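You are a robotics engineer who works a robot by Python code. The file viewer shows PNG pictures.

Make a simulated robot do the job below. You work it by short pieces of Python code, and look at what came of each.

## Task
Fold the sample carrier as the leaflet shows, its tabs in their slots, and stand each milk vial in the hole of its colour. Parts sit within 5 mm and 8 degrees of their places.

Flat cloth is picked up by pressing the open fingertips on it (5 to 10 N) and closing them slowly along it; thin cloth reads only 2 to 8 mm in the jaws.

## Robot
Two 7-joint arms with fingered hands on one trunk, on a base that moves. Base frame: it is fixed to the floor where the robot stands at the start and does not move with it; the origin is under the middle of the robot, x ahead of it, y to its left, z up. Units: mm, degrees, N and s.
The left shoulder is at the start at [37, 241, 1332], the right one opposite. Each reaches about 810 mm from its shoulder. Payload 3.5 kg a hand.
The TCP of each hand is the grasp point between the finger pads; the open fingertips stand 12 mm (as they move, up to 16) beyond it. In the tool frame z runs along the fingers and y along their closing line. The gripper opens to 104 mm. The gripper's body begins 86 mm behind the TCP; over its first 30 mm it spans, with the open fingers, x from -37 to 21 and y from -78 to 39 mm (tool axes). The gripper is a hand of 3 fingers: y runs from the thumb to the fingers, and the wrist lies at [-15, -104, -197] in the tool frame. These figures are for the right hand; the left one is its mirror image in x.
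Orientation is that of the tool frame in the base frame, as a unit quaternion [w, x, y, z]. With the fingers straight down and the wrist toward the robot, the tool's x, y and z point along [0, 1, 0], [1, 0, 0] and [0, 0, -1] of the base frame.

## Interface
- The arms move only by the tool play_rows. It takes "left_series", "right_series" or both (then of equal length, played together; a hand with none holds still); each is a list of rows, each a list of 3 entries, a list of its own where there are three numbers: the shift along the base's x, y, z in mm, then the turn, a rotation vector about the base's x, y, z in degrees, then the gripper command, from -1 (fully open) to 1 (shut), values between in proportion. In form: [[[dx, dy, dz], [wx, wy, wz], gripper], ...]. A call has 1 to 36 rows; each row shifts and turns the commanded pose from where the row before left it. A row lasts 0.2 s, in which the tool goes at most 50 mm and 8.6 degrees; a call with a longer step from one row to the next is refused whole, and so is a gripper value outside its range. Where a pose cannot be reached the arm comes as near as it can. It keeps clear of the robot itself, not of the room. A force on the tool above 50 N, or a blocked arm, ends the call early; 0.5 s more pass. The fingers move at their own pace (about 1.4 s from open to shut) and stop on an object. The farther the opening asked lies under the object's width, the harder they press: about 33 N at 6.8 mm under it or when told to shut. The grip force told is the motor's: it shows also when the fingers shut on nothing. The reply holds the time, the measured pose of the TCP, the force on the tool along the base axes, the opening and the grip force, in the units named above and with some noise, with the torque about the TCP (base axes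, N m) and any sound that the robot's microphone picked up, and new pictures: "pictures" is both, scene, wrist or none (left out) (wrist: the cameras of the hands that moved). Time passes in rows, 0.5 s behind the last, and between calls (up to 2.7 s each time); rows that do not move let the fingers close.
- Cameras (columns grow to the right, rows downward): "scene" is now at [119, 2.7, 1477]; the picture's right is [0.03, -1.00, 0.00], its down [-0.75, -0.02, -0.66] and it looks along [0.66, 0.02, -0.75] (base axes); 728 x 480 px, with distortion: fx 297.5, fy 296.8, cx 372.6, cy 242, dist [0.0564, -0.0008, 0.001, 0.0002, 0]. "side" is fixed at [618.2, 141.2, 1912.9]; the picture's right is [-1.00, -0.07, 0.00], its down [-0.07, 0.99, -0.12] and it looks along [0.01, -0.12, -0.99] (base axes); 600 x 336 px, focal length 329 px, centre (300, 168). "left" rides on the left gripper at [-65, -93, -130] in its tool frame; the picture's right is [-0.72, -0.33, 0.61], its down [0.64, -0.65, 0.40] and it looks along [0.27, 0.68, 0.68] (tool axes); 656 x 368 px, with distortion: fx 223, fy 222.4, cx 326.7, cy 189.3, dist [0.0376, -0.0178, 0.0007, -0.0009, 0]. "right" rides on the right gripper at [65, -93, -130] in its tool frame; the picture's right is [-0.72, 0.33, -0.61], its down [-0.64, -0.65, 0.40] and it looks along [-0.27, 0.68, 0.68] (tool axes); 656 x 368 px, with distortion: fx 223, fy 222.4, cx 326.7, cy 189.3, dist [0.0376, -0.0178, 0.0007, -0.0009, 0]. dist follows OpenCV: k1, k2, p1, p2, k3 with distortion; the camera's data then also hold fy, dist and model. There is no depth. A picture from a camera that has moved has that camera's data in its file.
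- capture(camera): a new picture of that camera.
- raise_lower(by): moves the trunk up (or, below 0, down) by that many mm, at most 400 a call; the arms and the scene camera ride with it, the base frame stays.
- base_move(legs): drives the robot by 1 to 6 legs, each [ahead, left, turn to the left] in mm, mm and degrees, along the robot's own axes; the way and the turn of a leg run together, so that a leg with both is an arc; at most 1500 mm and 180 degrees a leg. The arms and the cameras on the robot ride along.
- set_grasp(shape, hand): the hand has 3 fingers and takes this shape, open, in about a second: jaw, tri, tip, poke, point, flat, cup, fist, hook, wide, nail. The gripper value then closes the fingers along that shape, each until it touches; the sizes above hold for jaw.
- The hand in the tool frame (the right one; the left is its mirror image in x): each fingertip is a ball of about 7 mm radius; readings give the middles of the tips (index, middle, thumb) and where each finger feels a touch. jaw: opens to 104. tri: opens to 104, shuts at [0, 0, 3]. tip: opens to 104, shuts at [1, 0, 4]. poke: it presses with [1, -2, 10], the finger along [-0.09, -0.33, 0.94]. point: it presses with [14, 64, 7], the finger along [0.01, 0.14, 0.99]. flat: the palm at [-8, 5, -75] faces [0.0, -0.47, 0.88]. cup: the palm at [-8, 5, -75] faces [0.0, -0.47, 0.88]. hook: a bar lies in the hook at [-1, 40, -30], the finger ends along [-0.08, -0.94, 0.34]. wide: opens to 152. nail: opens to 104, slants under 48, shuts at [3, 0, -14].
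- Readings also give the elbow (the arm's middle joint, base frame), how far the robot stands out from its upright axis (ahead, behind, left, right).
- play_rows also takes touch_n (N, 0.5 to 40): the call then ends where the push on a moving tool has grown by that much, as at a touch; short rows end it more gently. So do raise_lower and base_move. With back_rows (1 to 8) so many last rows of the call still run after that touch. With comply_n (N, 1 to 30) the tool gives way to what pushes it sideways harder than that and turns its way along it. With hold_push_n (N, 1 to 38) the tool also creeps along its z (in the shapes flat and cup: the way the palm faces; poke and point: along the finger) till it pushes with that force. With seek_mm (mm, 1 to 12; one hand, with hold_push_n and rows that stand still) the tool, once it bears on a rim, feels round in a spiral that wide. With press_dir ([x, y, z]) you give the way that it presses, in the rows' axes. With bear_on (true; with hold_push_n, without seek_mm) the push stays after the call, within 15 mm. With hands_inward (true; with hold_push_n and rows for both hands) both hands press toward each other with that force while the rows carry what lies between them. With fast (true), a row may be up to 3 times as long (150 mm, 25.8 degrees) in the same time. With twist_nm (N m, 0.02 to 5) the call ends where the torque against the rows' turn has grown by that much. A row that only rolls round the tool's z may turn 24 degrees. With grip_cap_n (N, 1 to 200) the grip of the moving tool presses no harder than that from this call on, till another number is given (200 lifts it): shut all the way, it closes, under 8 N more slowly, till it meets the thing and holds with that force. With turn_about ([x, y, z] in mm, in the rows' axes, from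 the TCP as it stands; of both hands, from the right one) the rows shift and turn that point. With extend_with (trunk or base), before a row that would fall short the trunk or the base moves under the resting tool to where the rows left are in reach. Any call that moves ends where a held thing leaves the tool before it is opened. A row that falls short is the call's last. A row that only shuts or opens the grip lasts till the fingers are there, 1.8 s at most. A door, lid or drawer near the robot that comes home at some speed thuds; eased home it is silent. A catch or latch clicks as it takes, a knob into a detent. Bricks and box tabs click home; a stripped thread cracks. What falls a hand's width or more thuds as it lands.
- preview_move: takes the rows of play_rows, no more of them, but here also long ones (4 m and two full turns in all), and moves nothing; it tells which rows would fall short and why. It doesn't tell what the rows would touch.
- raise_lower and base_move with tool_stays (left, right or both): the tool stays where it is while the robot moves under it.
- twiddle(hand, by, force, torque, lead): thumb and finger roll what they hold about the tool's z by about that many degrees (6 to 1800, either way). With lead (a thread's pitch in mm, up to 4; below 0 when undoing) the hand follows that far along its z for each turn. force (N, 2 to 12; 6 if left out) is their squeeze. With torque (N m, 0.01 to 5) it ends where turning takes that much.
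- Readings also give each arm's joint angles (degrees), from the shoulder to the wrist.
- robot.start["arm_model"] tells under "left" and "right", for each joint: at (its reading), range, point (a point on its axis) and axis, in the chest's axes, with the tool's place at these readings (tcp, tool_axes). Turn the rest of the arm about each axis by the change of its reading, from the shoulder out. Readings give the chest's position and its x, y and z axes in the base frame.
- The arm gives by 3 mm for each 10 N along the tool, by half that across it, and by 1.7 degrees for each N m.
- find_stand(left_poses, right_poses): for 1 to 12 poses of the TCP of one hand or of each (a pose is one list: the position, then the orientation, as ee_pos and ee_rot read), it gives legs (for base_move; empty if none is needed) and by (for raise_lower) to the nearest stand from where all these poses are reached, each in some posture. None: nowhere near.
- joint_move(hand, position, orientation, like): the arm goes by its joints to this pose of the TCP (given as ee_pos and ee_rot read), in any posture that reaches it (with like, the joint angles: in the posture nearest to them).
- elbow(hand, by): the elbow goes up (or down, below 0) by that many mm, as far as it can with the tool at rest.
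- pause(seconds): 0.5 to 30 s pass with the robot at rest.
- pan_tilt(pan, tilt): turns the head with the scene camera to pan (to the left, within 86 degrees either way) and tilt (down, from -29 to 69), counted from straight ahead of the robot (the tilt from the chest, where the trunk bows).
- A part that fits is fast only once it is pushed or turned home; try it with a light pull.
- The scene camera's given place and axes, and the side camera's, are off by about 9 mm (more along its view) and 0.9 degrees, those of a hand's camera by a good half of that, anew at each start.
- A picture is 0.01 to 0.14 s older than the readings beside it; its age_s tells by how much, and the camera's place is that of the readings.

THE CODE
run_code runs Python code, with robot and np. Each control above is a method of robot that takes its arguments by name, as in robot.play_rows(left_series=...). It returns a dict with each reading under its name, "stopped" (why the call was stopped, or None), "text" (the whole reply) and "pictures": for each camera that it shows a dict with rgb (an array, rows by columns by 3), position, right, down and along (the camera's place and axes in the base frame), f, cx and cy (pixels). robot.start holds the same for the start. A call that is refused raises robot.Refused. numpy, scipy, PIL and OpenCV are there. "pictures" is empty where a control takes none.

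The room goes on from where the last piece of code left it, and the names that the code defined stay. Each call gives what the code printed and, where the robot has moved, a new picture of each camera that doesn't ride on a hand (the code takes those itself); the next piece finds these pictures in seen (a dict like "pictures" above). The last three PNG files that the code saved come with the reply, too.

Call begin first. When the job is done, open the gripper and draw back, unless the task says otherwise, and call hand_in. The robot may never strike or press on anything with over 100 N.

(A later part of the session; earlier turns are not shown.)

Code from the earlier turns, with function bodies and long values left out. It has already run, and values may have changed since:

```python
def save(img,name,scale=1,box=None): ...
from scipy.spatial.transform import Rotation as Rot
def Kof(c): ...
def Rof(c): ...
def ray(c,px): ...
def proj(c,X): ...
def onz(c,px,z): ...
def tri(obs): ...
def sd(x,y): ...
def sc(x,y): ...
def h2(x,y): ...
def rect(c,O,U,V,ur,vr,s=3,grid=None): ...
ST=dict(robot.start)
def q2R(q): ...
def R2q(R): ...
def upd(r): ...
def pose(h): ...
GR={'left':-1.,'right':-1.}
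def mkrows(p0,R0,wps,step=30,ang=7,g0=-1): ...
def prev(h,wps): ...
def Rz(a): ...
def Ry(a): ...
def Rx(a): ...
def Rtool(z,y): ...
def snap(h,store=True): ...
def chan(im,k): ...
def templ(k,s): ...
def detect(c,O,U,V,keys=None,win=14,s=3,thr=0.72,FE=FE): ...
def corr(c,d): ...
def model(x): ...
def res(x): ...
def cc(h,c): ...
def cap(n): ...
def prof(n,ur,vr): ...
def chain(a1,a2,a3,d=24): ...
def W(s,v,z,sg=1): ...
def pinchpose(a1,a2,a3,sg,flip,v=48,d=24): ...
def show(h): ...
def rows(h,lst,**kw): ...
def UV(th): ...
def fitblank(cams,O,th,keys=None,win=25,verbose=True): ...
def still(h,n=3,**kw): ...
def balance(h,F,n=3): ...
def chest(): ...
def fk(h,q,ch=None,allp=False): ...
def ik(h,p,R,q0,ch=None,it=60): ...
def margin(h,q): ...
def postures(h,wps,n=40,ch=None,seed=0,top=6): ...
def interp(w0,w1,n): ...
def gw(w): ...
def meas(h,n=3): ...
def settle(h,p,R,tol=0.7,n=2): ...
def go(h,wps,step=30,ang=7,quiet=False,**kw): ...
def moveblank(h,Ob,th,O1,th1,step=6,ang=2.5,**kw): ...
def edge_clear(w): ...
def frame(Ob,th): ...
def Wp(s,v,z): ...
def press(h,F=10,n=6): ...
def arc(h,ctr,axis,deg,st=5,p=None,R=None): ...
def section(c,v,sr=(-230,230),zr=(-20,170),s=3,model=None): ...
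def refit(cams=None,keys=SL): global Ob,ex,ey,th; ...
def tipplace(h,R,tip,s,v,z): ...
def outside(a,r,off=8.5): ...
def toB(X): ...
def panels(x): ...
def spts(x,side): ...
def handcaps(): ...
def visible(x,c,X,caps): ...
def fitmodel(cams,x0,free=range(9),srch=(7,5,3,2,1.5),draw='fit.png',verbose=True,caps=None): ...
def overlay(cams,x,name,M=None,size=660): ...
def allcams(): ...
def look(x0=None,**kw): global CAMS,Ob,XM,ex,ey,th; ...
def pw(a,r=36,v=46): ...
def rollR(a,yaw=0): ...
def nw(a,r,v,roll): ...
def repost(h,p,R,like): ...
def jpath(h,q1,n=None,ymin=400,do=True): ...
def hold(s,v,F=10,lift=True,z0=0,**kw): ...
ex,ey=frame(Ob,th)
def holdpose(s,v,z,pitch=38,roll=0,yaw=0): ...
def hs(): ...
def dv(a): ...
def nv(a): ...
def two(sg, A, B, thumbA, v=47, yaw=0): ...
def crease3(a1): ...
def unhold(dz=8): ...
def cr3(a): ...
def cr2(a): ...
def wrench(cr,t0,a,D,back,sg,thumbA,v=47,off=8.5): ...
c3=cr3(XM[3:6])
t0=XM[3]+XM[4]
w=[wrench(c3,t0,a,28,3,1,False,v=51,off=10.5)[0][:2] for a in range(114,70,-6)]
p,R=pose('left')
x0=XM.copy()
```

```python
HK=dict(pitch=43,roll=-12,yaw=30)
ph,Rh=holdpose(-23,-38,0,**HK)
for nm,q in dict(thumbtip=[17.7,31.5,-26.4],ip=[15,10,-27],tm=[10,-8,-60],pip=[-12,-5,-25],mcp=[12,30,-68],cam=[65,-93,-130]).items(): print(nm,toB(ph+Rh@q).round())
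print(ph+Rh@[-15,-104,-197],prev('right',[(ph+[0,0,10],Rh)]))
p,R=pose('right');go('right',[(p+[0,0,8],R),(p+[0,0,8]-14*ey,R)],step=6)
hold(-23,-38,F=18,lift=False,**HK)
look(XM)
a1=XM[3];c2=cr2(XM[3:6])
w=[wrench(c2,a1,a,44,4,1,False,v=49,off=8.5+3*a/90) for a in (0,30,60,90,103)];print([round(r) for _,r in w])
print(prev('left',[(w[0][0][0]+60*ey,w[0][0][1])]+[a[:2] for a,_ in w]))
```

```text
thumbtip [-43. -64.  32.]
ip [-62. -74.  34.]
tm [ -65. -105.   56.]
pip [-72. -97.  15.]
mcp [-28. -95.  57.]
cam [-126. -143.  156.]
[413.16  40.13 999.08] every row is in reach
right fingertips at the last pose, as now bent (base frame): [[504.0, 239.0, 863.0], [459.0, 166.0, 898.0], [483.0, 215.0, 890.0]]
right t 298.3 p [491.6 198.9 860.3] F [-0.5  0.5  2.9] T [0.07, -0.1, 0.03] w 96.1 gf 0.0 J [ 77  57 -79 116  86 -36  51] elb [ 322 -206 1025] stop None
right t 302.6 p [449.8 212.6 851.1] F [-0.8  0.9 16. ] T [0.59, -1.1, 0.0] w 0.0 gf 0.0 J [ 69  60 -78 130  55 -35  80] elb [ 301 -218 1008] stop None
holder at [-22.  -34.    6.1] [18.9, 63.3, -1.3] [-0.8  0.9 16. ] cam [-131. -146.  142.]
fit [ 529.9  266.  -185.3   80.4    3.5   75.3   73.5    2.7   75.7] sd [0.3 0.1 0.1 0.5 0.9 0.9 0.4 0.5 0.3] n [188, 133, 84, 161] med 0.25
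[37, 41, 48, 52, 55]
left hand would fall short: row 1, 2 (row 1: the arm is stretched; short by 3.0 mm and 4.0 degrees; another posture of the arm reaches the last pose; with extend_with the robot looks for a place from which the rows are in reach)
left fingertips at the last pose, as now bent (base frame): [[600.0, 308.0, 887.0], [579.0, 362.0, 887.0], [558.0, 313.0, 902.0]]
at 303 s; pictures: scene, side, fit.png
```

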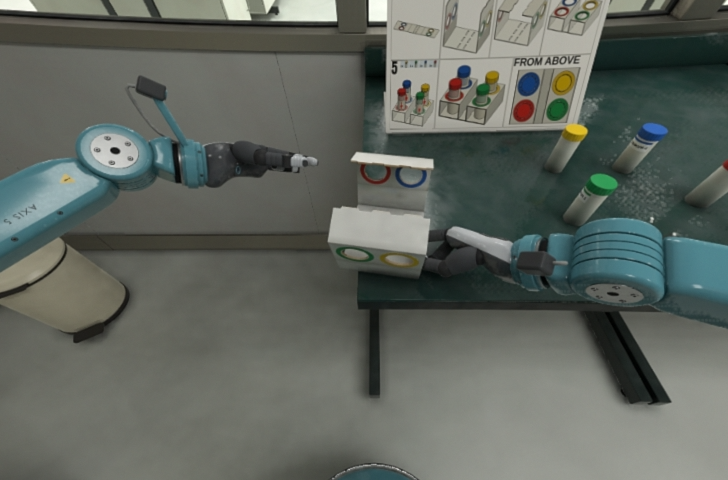

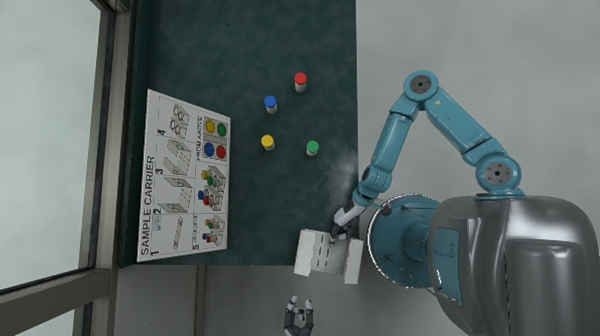

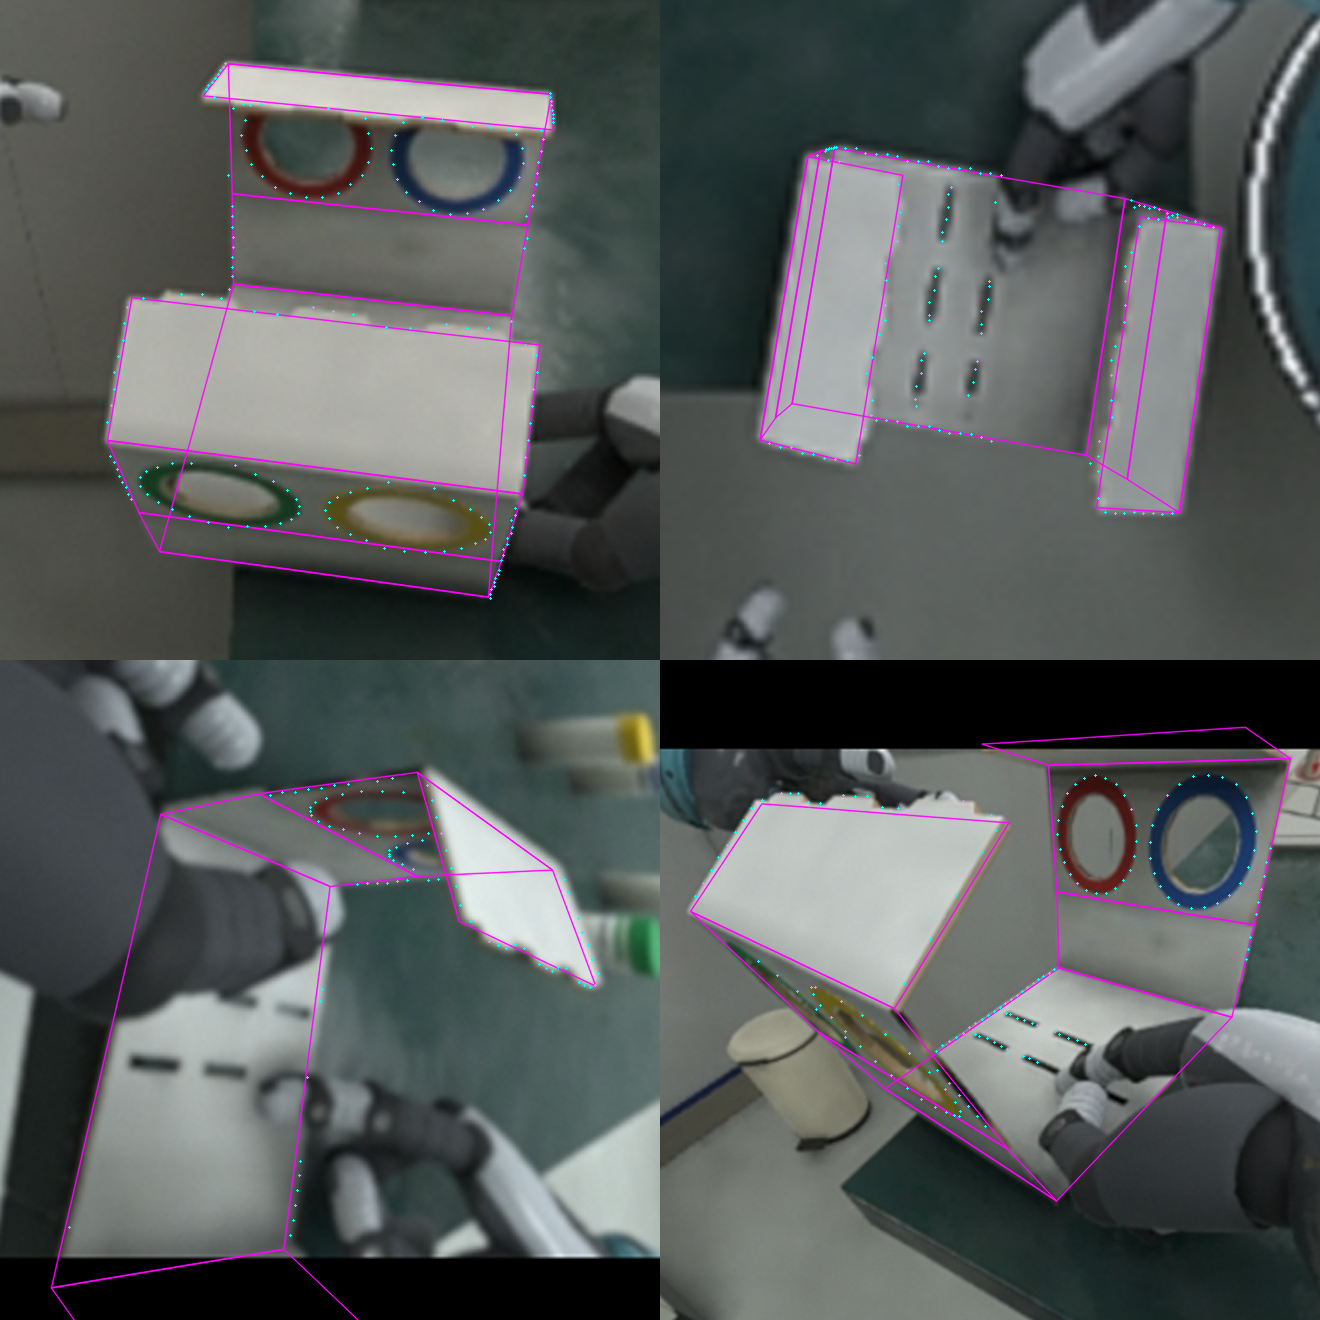

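```python
def yawed(w,yaw):
    p,R=w[0],w[1];c_=p+R@np.array([0,-0.4,3.4]);R2=Rz(yaw)@R
    return (c_-R2@np.array([0,-0.4,3.4]),R2)
a1=XM[3];c2=cr2(XM[3:6])
def far4(a,c2,a1,D=44,v=49): return yawed(wrench(c2,a1,a,D,4,1,False,v=v,off=8.5+3*a/90)[0],10*max(0,1-a/60))
w0=far4(0,c2,a1);w0b=far4(-8,c2,a1)
print(prev('left',[(w0b[0]+50*ey,w0b[1]),w0b]+[far4(a,c2,a1) for a in(0,30,60,90,103)]))
```

```text
every row is in reach
left fingertips at the last pose, as now bent (base frame): [[600.0, 308.0, 887.0], [579.0, 361.0, 887.0], [558.0, 313.0, 902.0]]
at 303 s; pictures: scene, side
```

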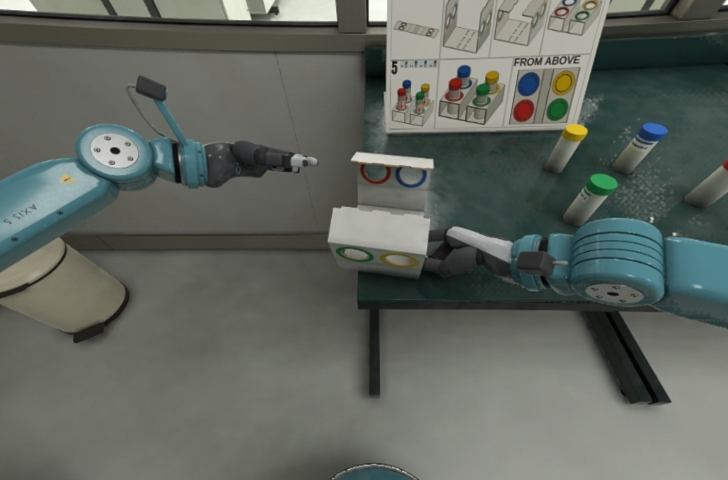

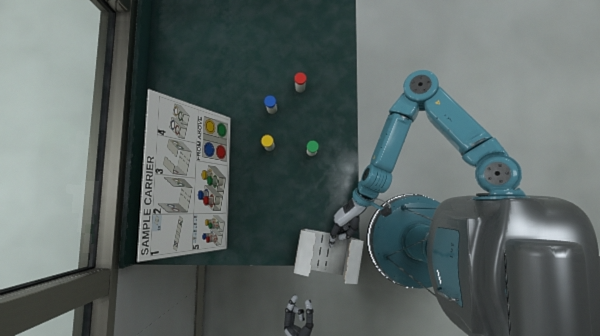

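```python
pe=w0b[0]-2.5*ex
go('left',[(pe+50*ey,w0b[1])],step=8,ang=3)
look(XM,draw=None);hs()
a1=XM[3];c2=cr2(XM[3:6]);w0b=far4(-8,c2,a1);pe=w0b[0]-2.5*ex
go('left',[(pe+25*ey,w0b[1])],step=6,quiet=True)
go('left',[(pe,w0b[1])],step=4,touch_n=3)
go('left',[far4(a,c2+[-a/20,0],a1+a/15) for a in range(0,57,4)],step=6,ang=5);hs();print(ST['left_fingertips'],ST.get('left_touch'))
x0=XM.copy();x0[3:6]=[85,48,78];look(x0)
def tipsB():
    p,R=pose('left');print('tips',[toB(p+R@np.array(ST['left_fingertips'][i])).round(1) for i in (0,2)])
tipsB()
```

```text
left t 309.1 p [622.6 359.  912.1] F [ 0.1 -0.5 -0.1] T [-0.01, -0.04, 0.0] w 29.3 gf 0.0 J [ 86  22 -70  41 -48  93 -50] elb [ 379  600 1028] stop None
fit [ 530.3  263.8 -185.4   78.3    4.4   80.6   73.7    3.2   74.2] sd [0.2 0.1 0.  0.5 0.8 0.7 0.3 0.5 0.3] n [185, 128, 72, 165] med 0.25
holder at [-17.8 -23.7   3.8] [13.6, 63.3, 0.8] [ 1.6  0.9 17.6] cam [-127. -136.  144.]
left t 312.3 p [616.6 308.5 909. ] F [0.2 0.2 0.4] T [-0.01, -0.01, 0.01] w 29.3 gf 0.0 J [ 85  17 -71  44 -48  89 -44] elb [ 386  581 1023] stop None
left t 316.0 p [590.4 312.5 911.8] F [-3.4 -0.5 -2.4] T [0.05, 0.25, 0.04] w 29.7 gf 0.0 J [ 76  38 -68  87 -71  51 -80] elb [326 672 998] stop None
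holder at [-18.  -24.6   3.8] [13.3, 62.7, 0.4] [ 1.4  1.7 18.2] cam [-127. -135.  145.]
[[-0.5, 20.1, 4.5], [8.6, -3.9, -47.2], [-0.6, -22.7, 2.9]] [[-5.9, 27.0, -3.2], None, [6.2, -21.7, 3.0]]
fit [ 532.2  262.5 -187.6   92.    43.6   77.8   73.2    4.4   73.5] sd [0.2 0.1 0.1 0.4 0.5 0.5 0.4 0.7 0.4] n [110, 135, 72, 108] med 0.25
tips [array([59.9, 53.1, 40.2]), array([42.6, 53.9, 79.4])]
at 316 s; pictures: scene, side, fit.png
```

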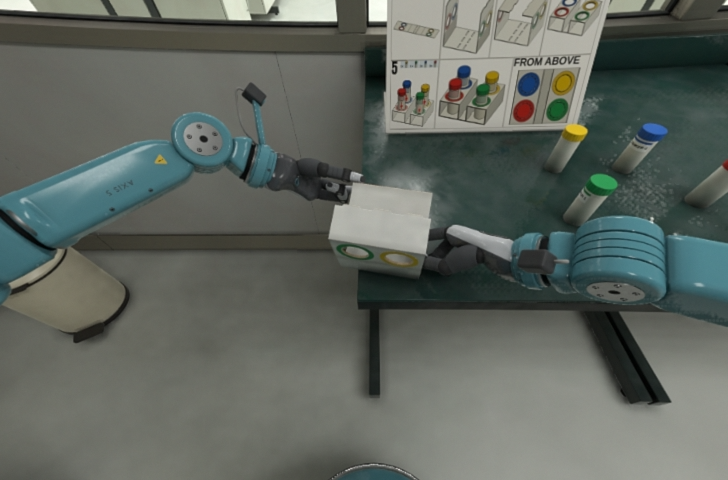

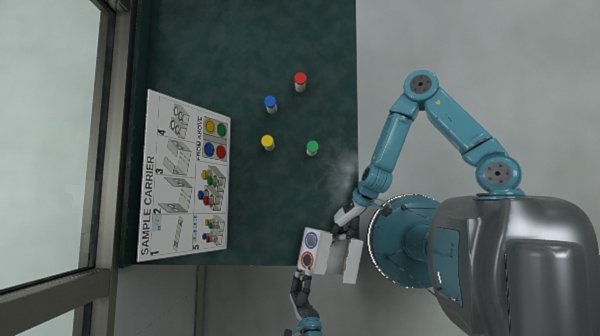

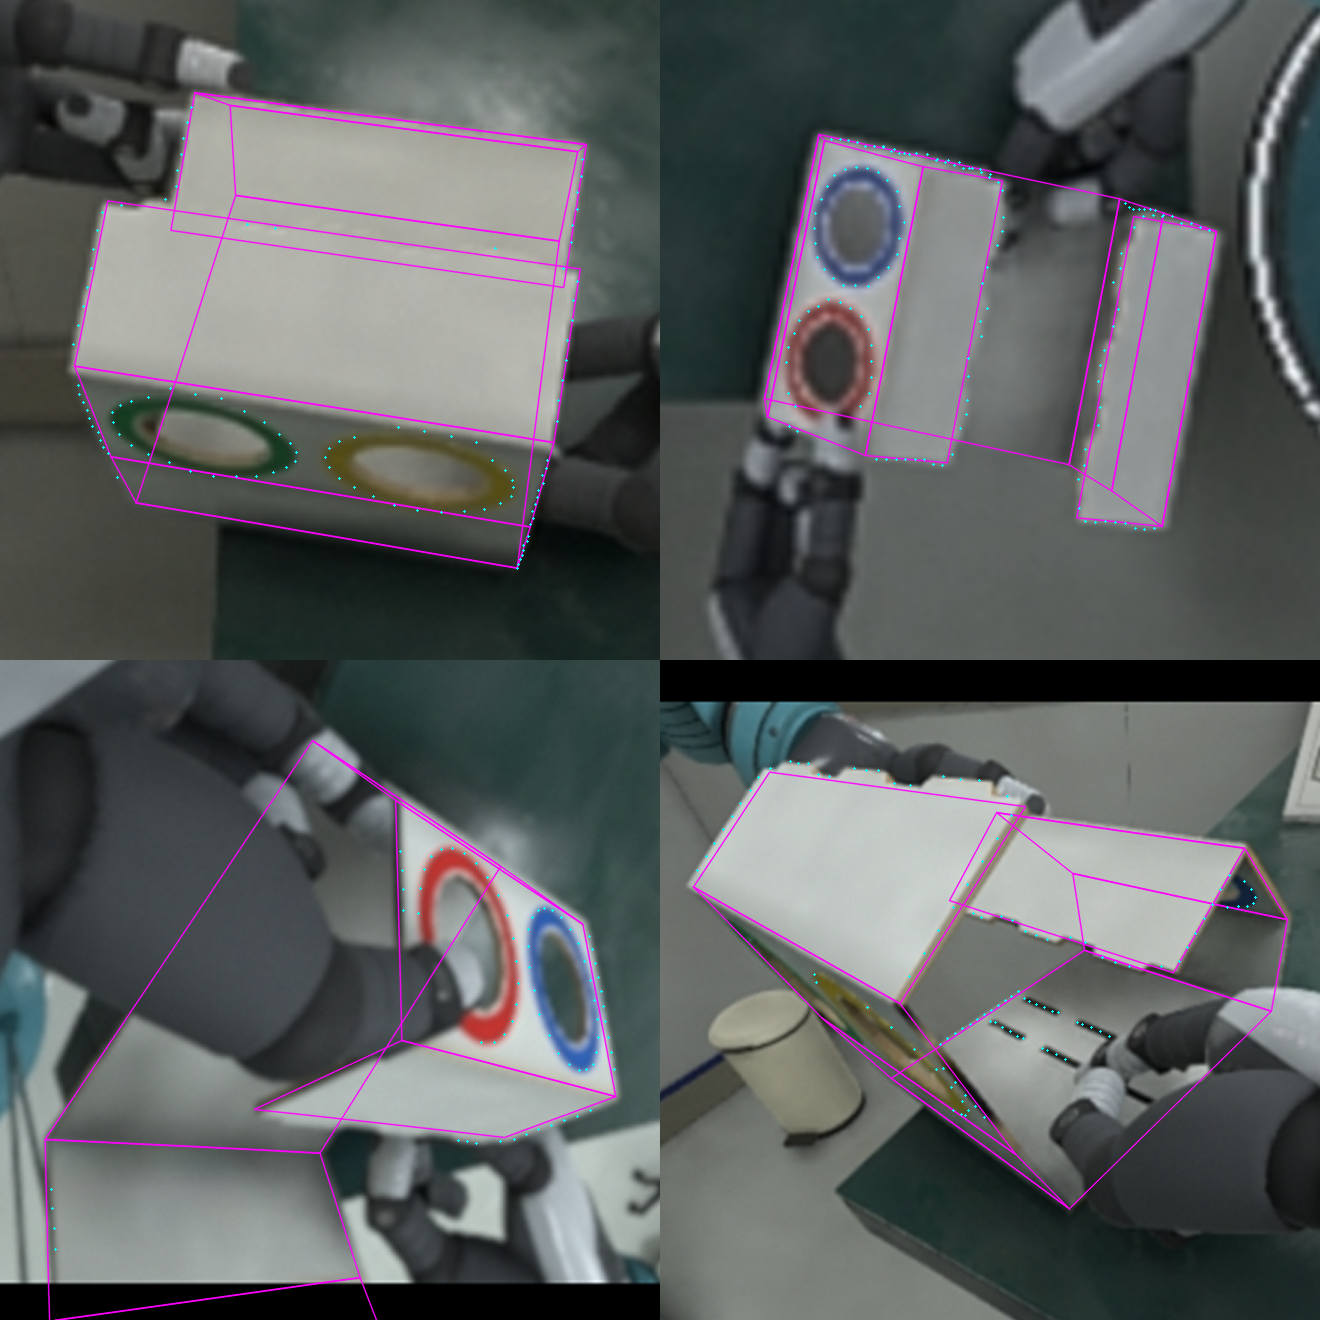

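```python
r=upd(robot.pause(seconds=3));print(r['left_mean force'],r['left_wrist_torque'],r['right_mean force'],r['right_wrist_torque'],r.get('left_touch'),r.get('right_touch'),r['right_fingertips'])
look(XM,draw=None)
save(CAMS[2]['rgb'],'a.png',2);save(CAMS[3]['rgb'],'b.png',2)
save(np.hstack([section(CAMS[3],-60,(-60,110),(-15,110),s=4,model=[(1,XM[3:6])]),section(CAMS[2],60,(-60,110),(-15,110),s=4,model=[(1,XM[3:6])])]),'c.png')
```

```text
[-2.19, 0.26, 0.66] [-0.04, 0.08, 0.01] [2.37, 1.06, 17.79] [0.54, -1.08, 0.02] [[-5.9, 27.5, -1.8], None, [5.3, -21.6, 2.9]] [[11.2, 67.6, 4.0], None, None] [[13.3, 62.7, 0.4], [-9.0, -7.6, -57.5], [17.7, 31.5, -26.4]]
fit [ 531.6  262.2 -187.9   89.8   45.5   78.1   73.8    3.7   74.9] sd [0.2 0.1 0.1 0.4 0.5 0.5 0.4 0.8 0.4] n [105, 137, 73, 101] med 0.25
at 319 s; pictures: scene, side, a.png, b.png, c.png
```

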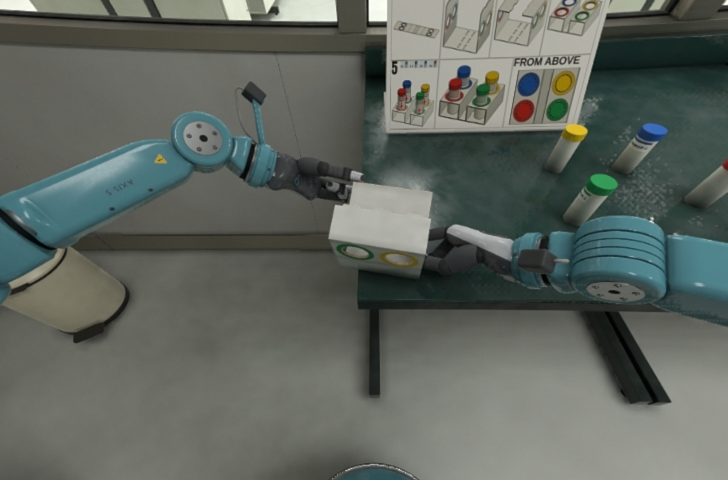

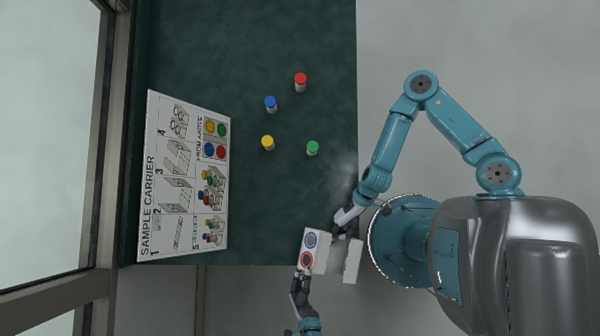

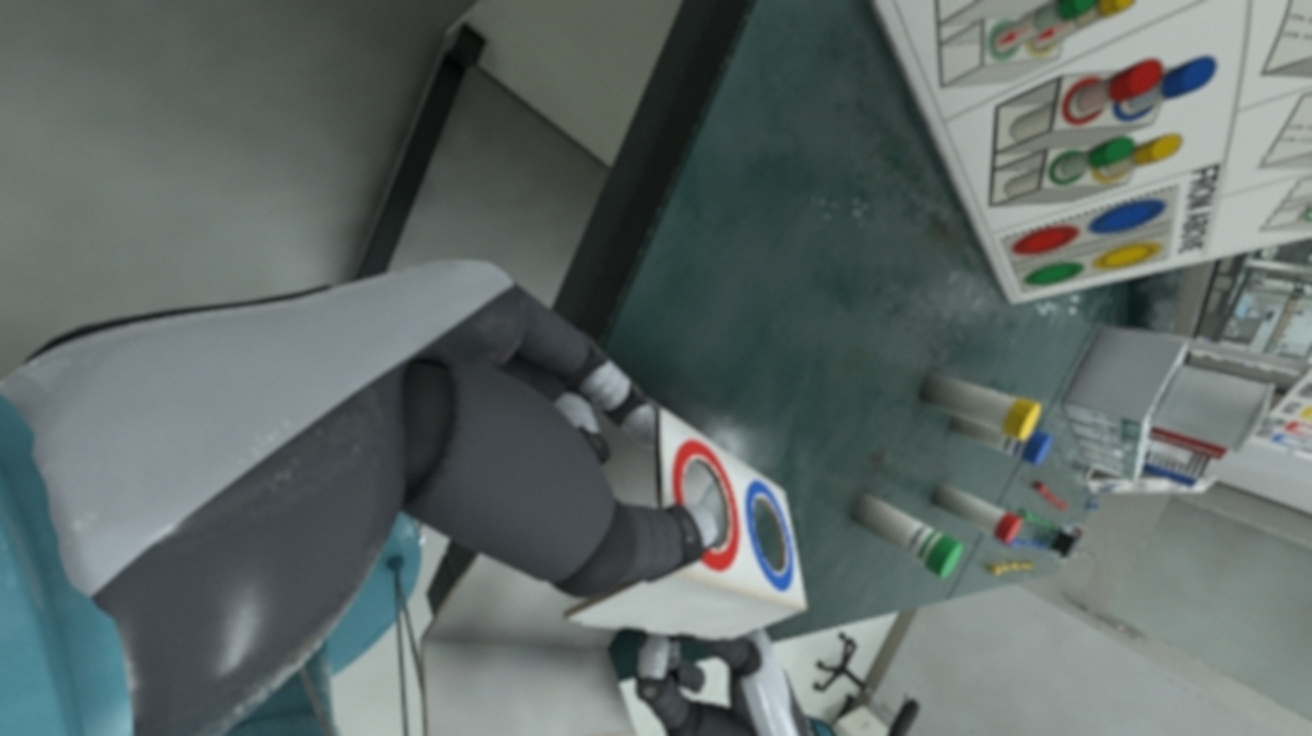

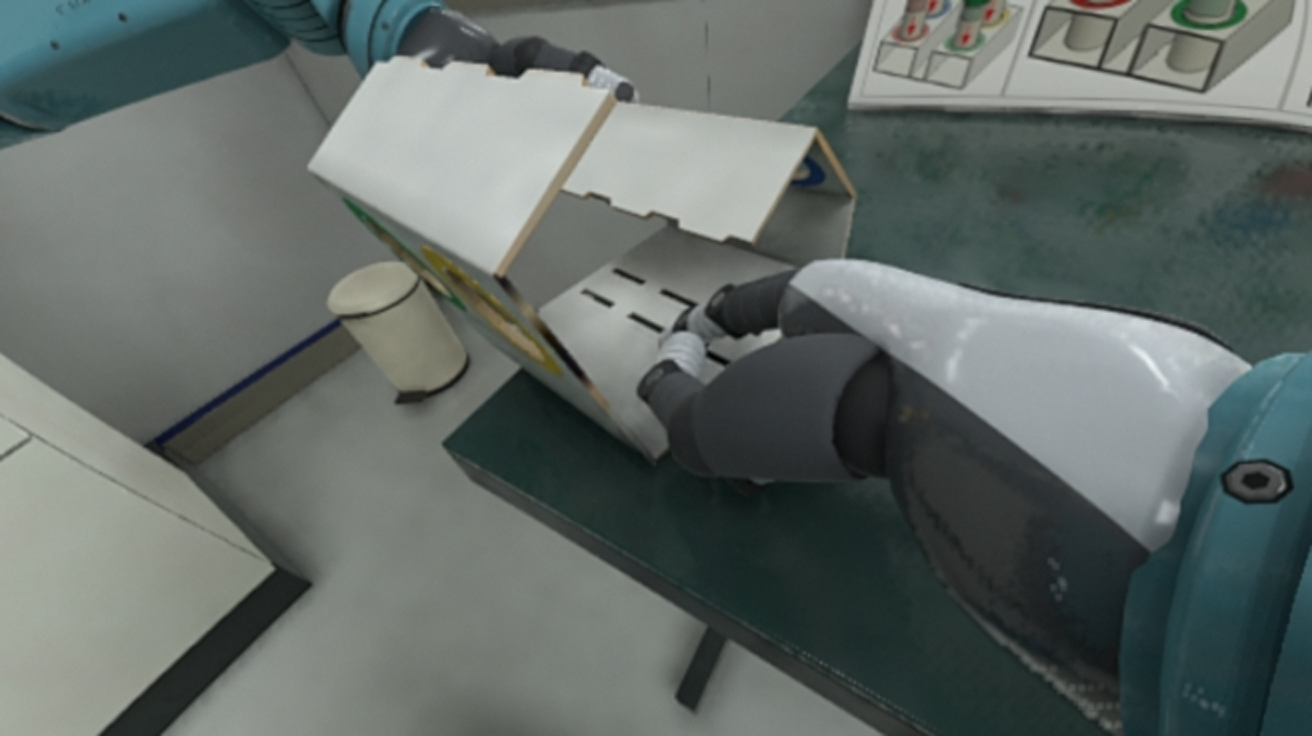

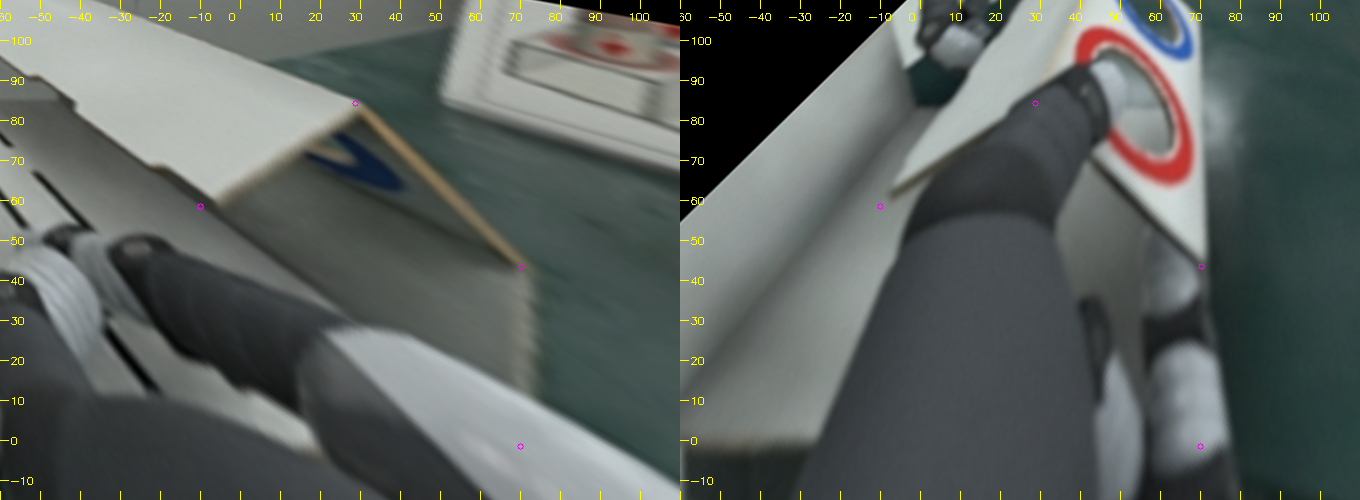

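```python
def st4(sg,a1,t2,D,v=50,off=11,thumbA=None):
    c2=np.array([70,-1.5])+45*dv(a1)
    return wrench(c2,a1,t2-a1,D,3,sg,(sg<0) if thumbA is None else thumbA,v=v,off=off)
w=[st4(1,a1,t2,D,v,off) for a1,t2,D,v,off in zip(np.linspace(88,83,8),np.linspace(139,166,8),[43]*3+[39]*5,[52,51,50,50,50,50,50,50],np.linspace(9.5,11,8))]
print([round(r) for _,r in w]);w=[a for a,_ in w]
w=[(p,R,GR['left'] if i<3 else gw(25)) for i,(p,R,g) in enumerate(w)]
p,R=pose('left');print(toB(p),toB(w[0][0]),Rot.from_matrix(w[0][1]@R.T).as_rotvec(degrees=True))
go('left',w,step=2.5,ang=2.5);hs();print(ST['left_fingertips'],ST.get('left_touch'))
x0=XM.copy();x0[3:6]=[85,78,78];look(x0);tipsB()
def tab(a): return (chain(*a)[3]+[0,-1.5]).round(1)
print('tab',tab(XM[3:6]))
```

```text
[45, 45, 46, 42, 43, 44, 44, 45]
[52.46 57.88 59.7 ] [52.81 55.4  59.57] [-0.26 -1.6  -2.89]
left t 323.0 p [587.5 307.5 902. ] F [-0.3 -0.3 -0.4] T [0.05, 0.14, 0.05] w 25.0 gf 8.7 J [  65   38  -62   91  -74   37 -106] elb [300 680 954] stop None
holder at [-17.7 -26.1   5.1] [13.3, 62.3, 0.2] [ 2.9 -0.3 18.1] cam [-122. -141.  145.]
[[-0.8, 15.1, 2.9], [8.0, -3.4, -50.2], [-1.9, -14.8, 2.0]] [[-5.3, 13.5, 1.2], None, [4.4, -12.8, 1.6]]
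fit [ 530.9  260.8 -190.9   89.6   75.3   79.5   74.8    2.2   76.4] sd [0.3 0.1 0.1 0.4 0.6 1.  0.5 0.7 0.4] n [141, 103, 54, 89] med 0.24
tips [array([59. , 54.2, 39.6]), array([36.7, 54. , 59.5])]
tab [-5.8 16.6]
at 323 s; pictures: scene, side, fit.png
```

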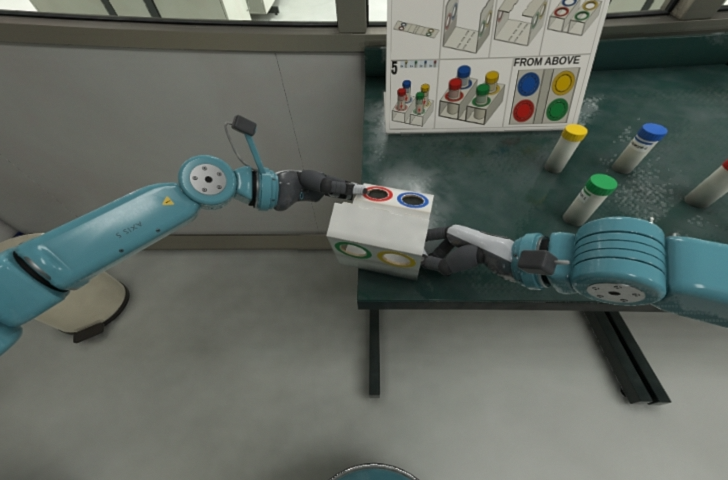

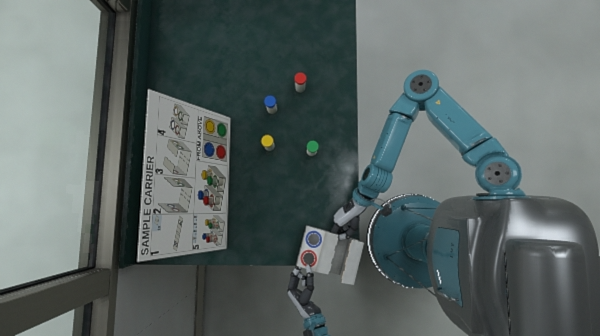

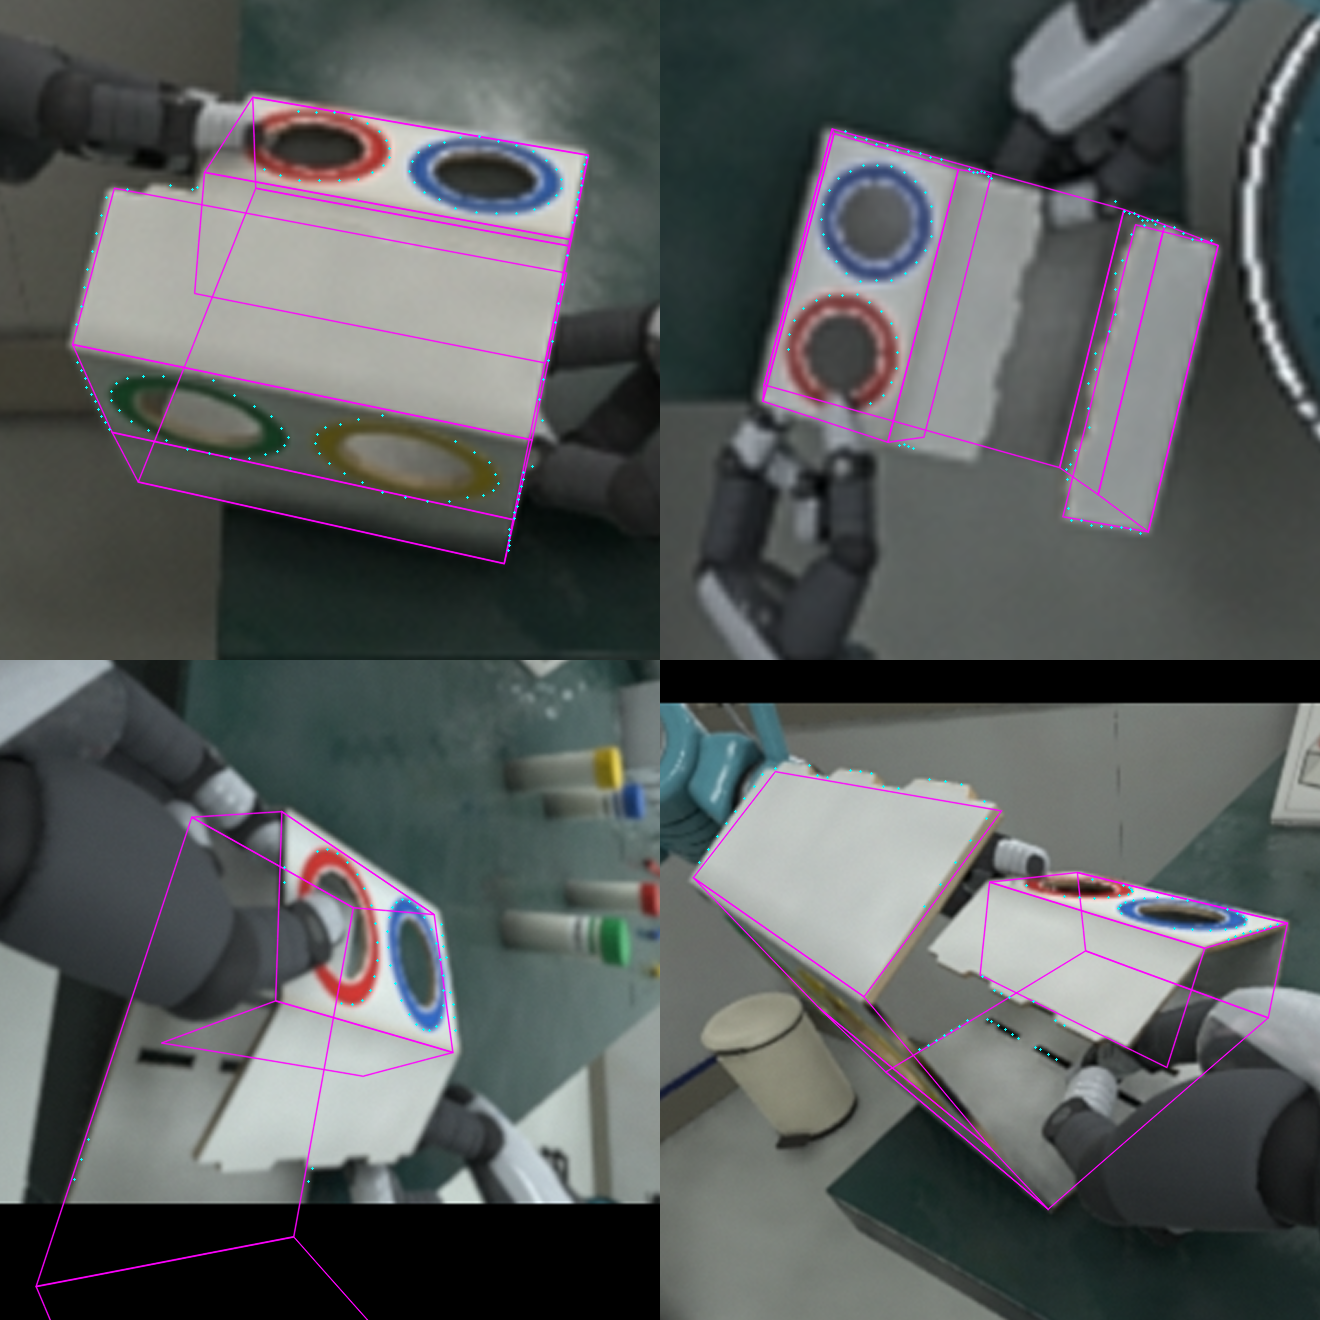

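```python
x0=XM.copy();x0[5]=48;look(x0,draw=None)
w=[st4(1,a1,t2,33,52,10)[0][:2] for a1,t2 in zip(np.linspace(89,86,8),np.linspace(162,122,8))]
go('left',w,step=4,ang=4)
if ST['stopped']: go('left',w[-1:],step=4,ang=4)
p,R=pose('left');go('left',[(p,R,gw(36))]);still('left',3)
x0=XM.copy();x0[3:6]=[82,48,68];look(x0);tipsB();hs()
```

```text
fit [ 530.9  260.9 -190.8   89.8   75.2   37.    74.6    2.6   76.2] sd [0.3 0.1 0.1 0.4 0.5 0.5 0.5 0.7 0.4] n [142, 118, 72, 110] med 0.24
   >> ['stopped in row 13 (left hand): the held thing left the tool; the commanded pose is now the measured one']
left t 326.3 p [599.  306.  910.8] F [-0.3  0.   0.5] T [0.0, 0.01, 0.0] w 25.3 gf 0.0 J [ 78  30 -67  74 -65  63 -85] elb [348 646 998] stop stopped in row 13 (left hand): the held thing left the tool; the commanded pose is now the measured one
left t 327.9 p [602.2 302.3 910.8] F [ 0.4 -1.2  1. ] T [0.0, -0.03, 0.02] w 23.1 gf 0.0 J [ 84  23 -70  59 -60  78 -76] elb [ 375  610 1018] stop None
left t 328.8 p [602.4 302.5 910.9] F [ 0.4 -0.1 -0.3] T [0.0, 0.03, -0.03] w 32.2 gf 0.0 J [ 84  23 -70  60 -60  78 -76] elb [ 371  609 1016] stop None
left t 329.5 p [602.4 302.5 910.9] F [0.1 0.8 0.8] T [-0.01, 0.02, 0.01] w 32.2 gf 0.1 J [ 84  23 -70  60 -60  78 -76] elb [ 371  609 1016] stop None
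fit [ 531.5  260.9 -190.7   83.5   51.3   49.6   74.4    2.6   76.1] sd [0.2 0.1 0.1 0.4 0.6 0.8 0.5 0.8 0.4] n [133, 137, 89, 93] med 0.26
tips [array([61.6, 50.6, 32.9]), array([62.2, 50.4, 83.6])]
holder at [-17.9 -25.3   6.1] [14.0, 63.1, -0.7] [ 1.1 -0.6 18.8] cam [-117. -146.  145.]
at 330 s; pictures: scene, side, fit.png
```

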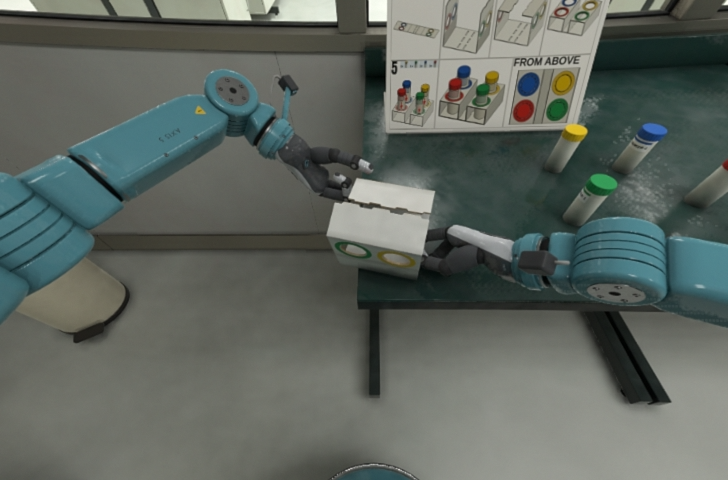

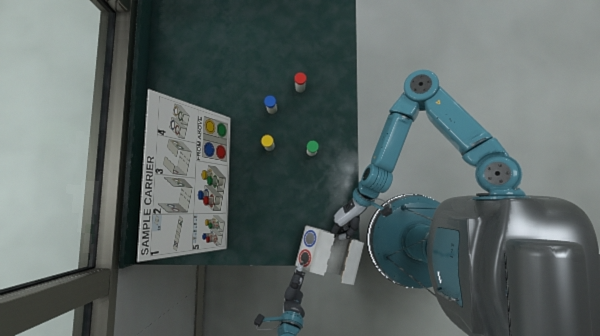

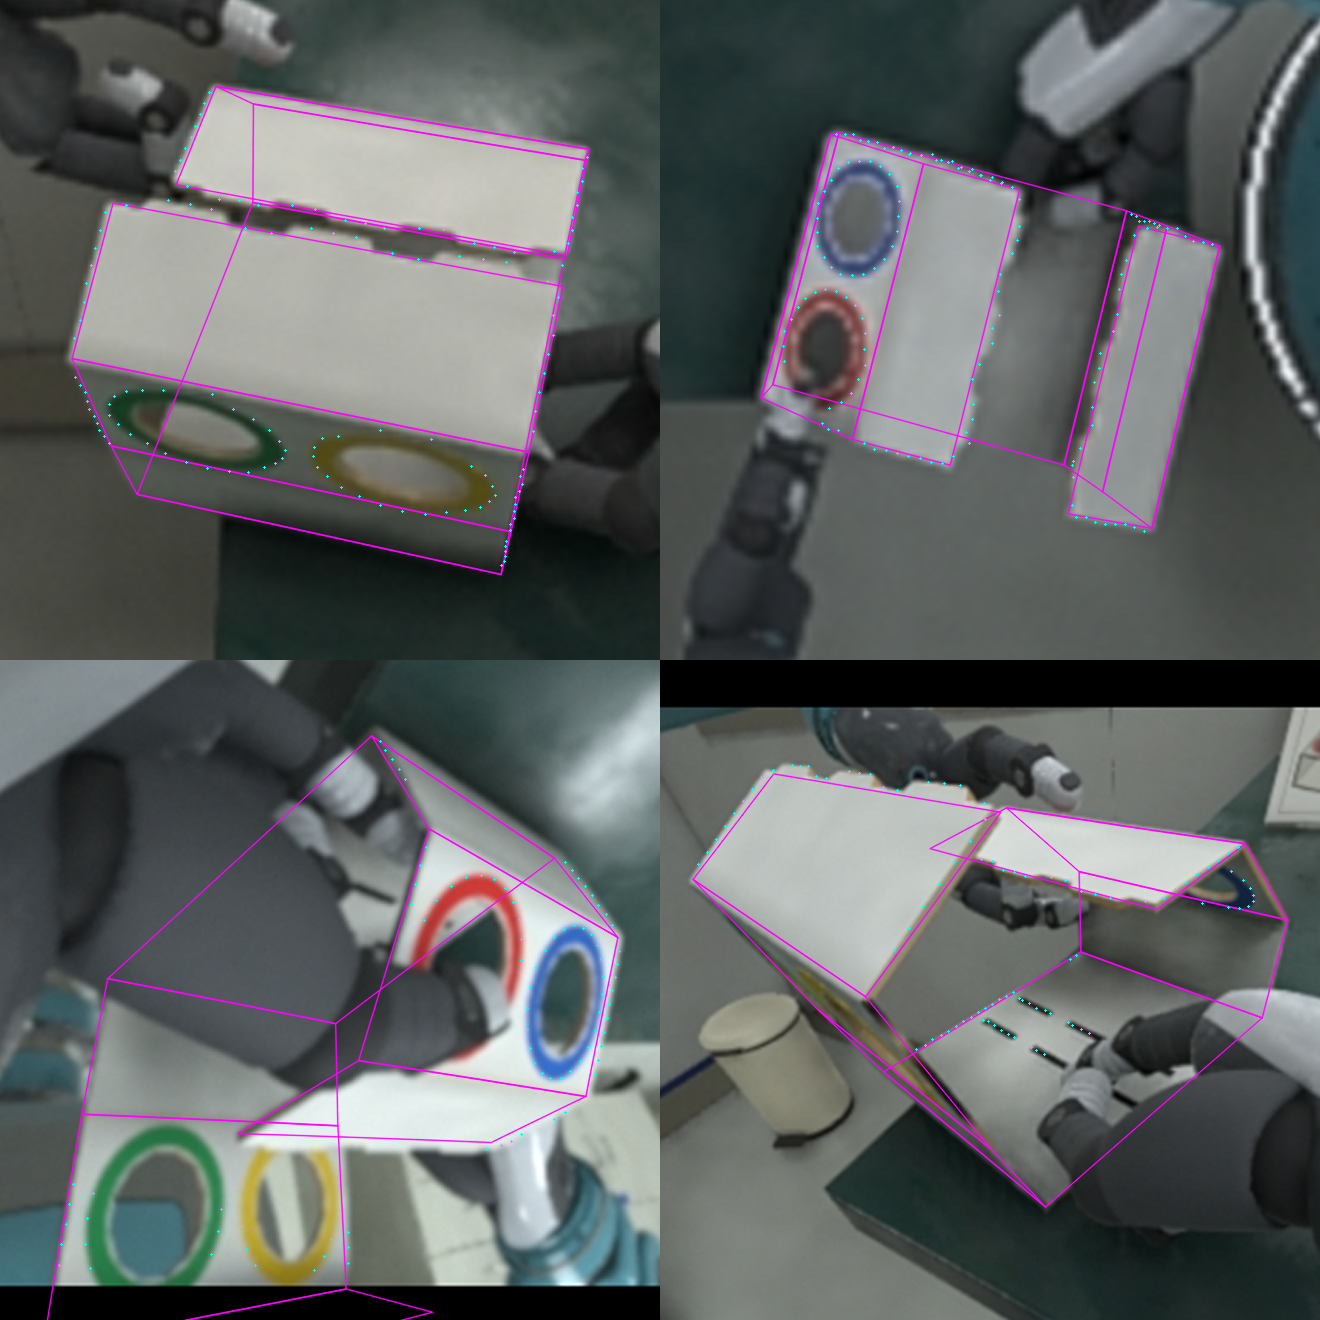

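```python
p,R=pose('left')
go('left',[(p+20*ey,R),(p+70*ey,R)],step=6)
def unhold():
    p,R=pose('right');F=abs(ST['right_force'][2])
    go('right',[(p+[0,0,0.6*F+8],R)],step=3,quiet=True);hs()
unhold()
p,R=pose('left');go('left',[([540,500,930],Rz(10)@R)],step=25)
q,e=ik('left',np.array([520,480,900.]),rollR(0,10),[35,55,-50,100,50,25,80]);print(q,e)
jpath('left',q,ymin=390)
look(XM)
```

```text
left t 332.6 p [615.8 372.8 910.2] F [0.4 0.2 0.6] T [0.01, -0.03, -0.03] w 32.2 gf 0.1 J [ 85  26 -68  50 -58  86 -85] elb [ 370  622 1024] stop None
holder at [-23.4 -31.5   7.2] [8.1, 58.6, 0.9] [ 0.3 -1.1 -0.3] cam [-113. -141.  159.]
left t 336.4 p [539.9 499.2 930.3] F [-0.8 -0.6  0.3] T [-0.04, 0.02, 0.05] w 32.3 gf 0.0 J [ 75  58 -62  82 -53  80 -77] elb [ 256  750 1028] stop None
[ 61.09  68.64 -80.06  98.4   23.97  35.12 130.12] 0.00935887835393565
swept [396. 468. 867.] [ 610.  655. 1022.]
left t 343.3 p [519.8 479.7 901.2] F [0.5 0.4 0.4] T [-0.01, 0.02, 0.0] w 32.3 gf 0.2 J [ 60  69 -79  99  23  35 131] elb [ 186  774 1015] stop None
fit [ 525.8  254.3 -191.4   86.3   47.9   48.1   73.7    2.1   75.3] sd [0.3 0.1 0.1 0.5 0.8 0.9 0.5 0.7 0.3] n [132, 135, 158, 105] med 0.25
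at 343 s; pictures: scene, side, fit.png
```

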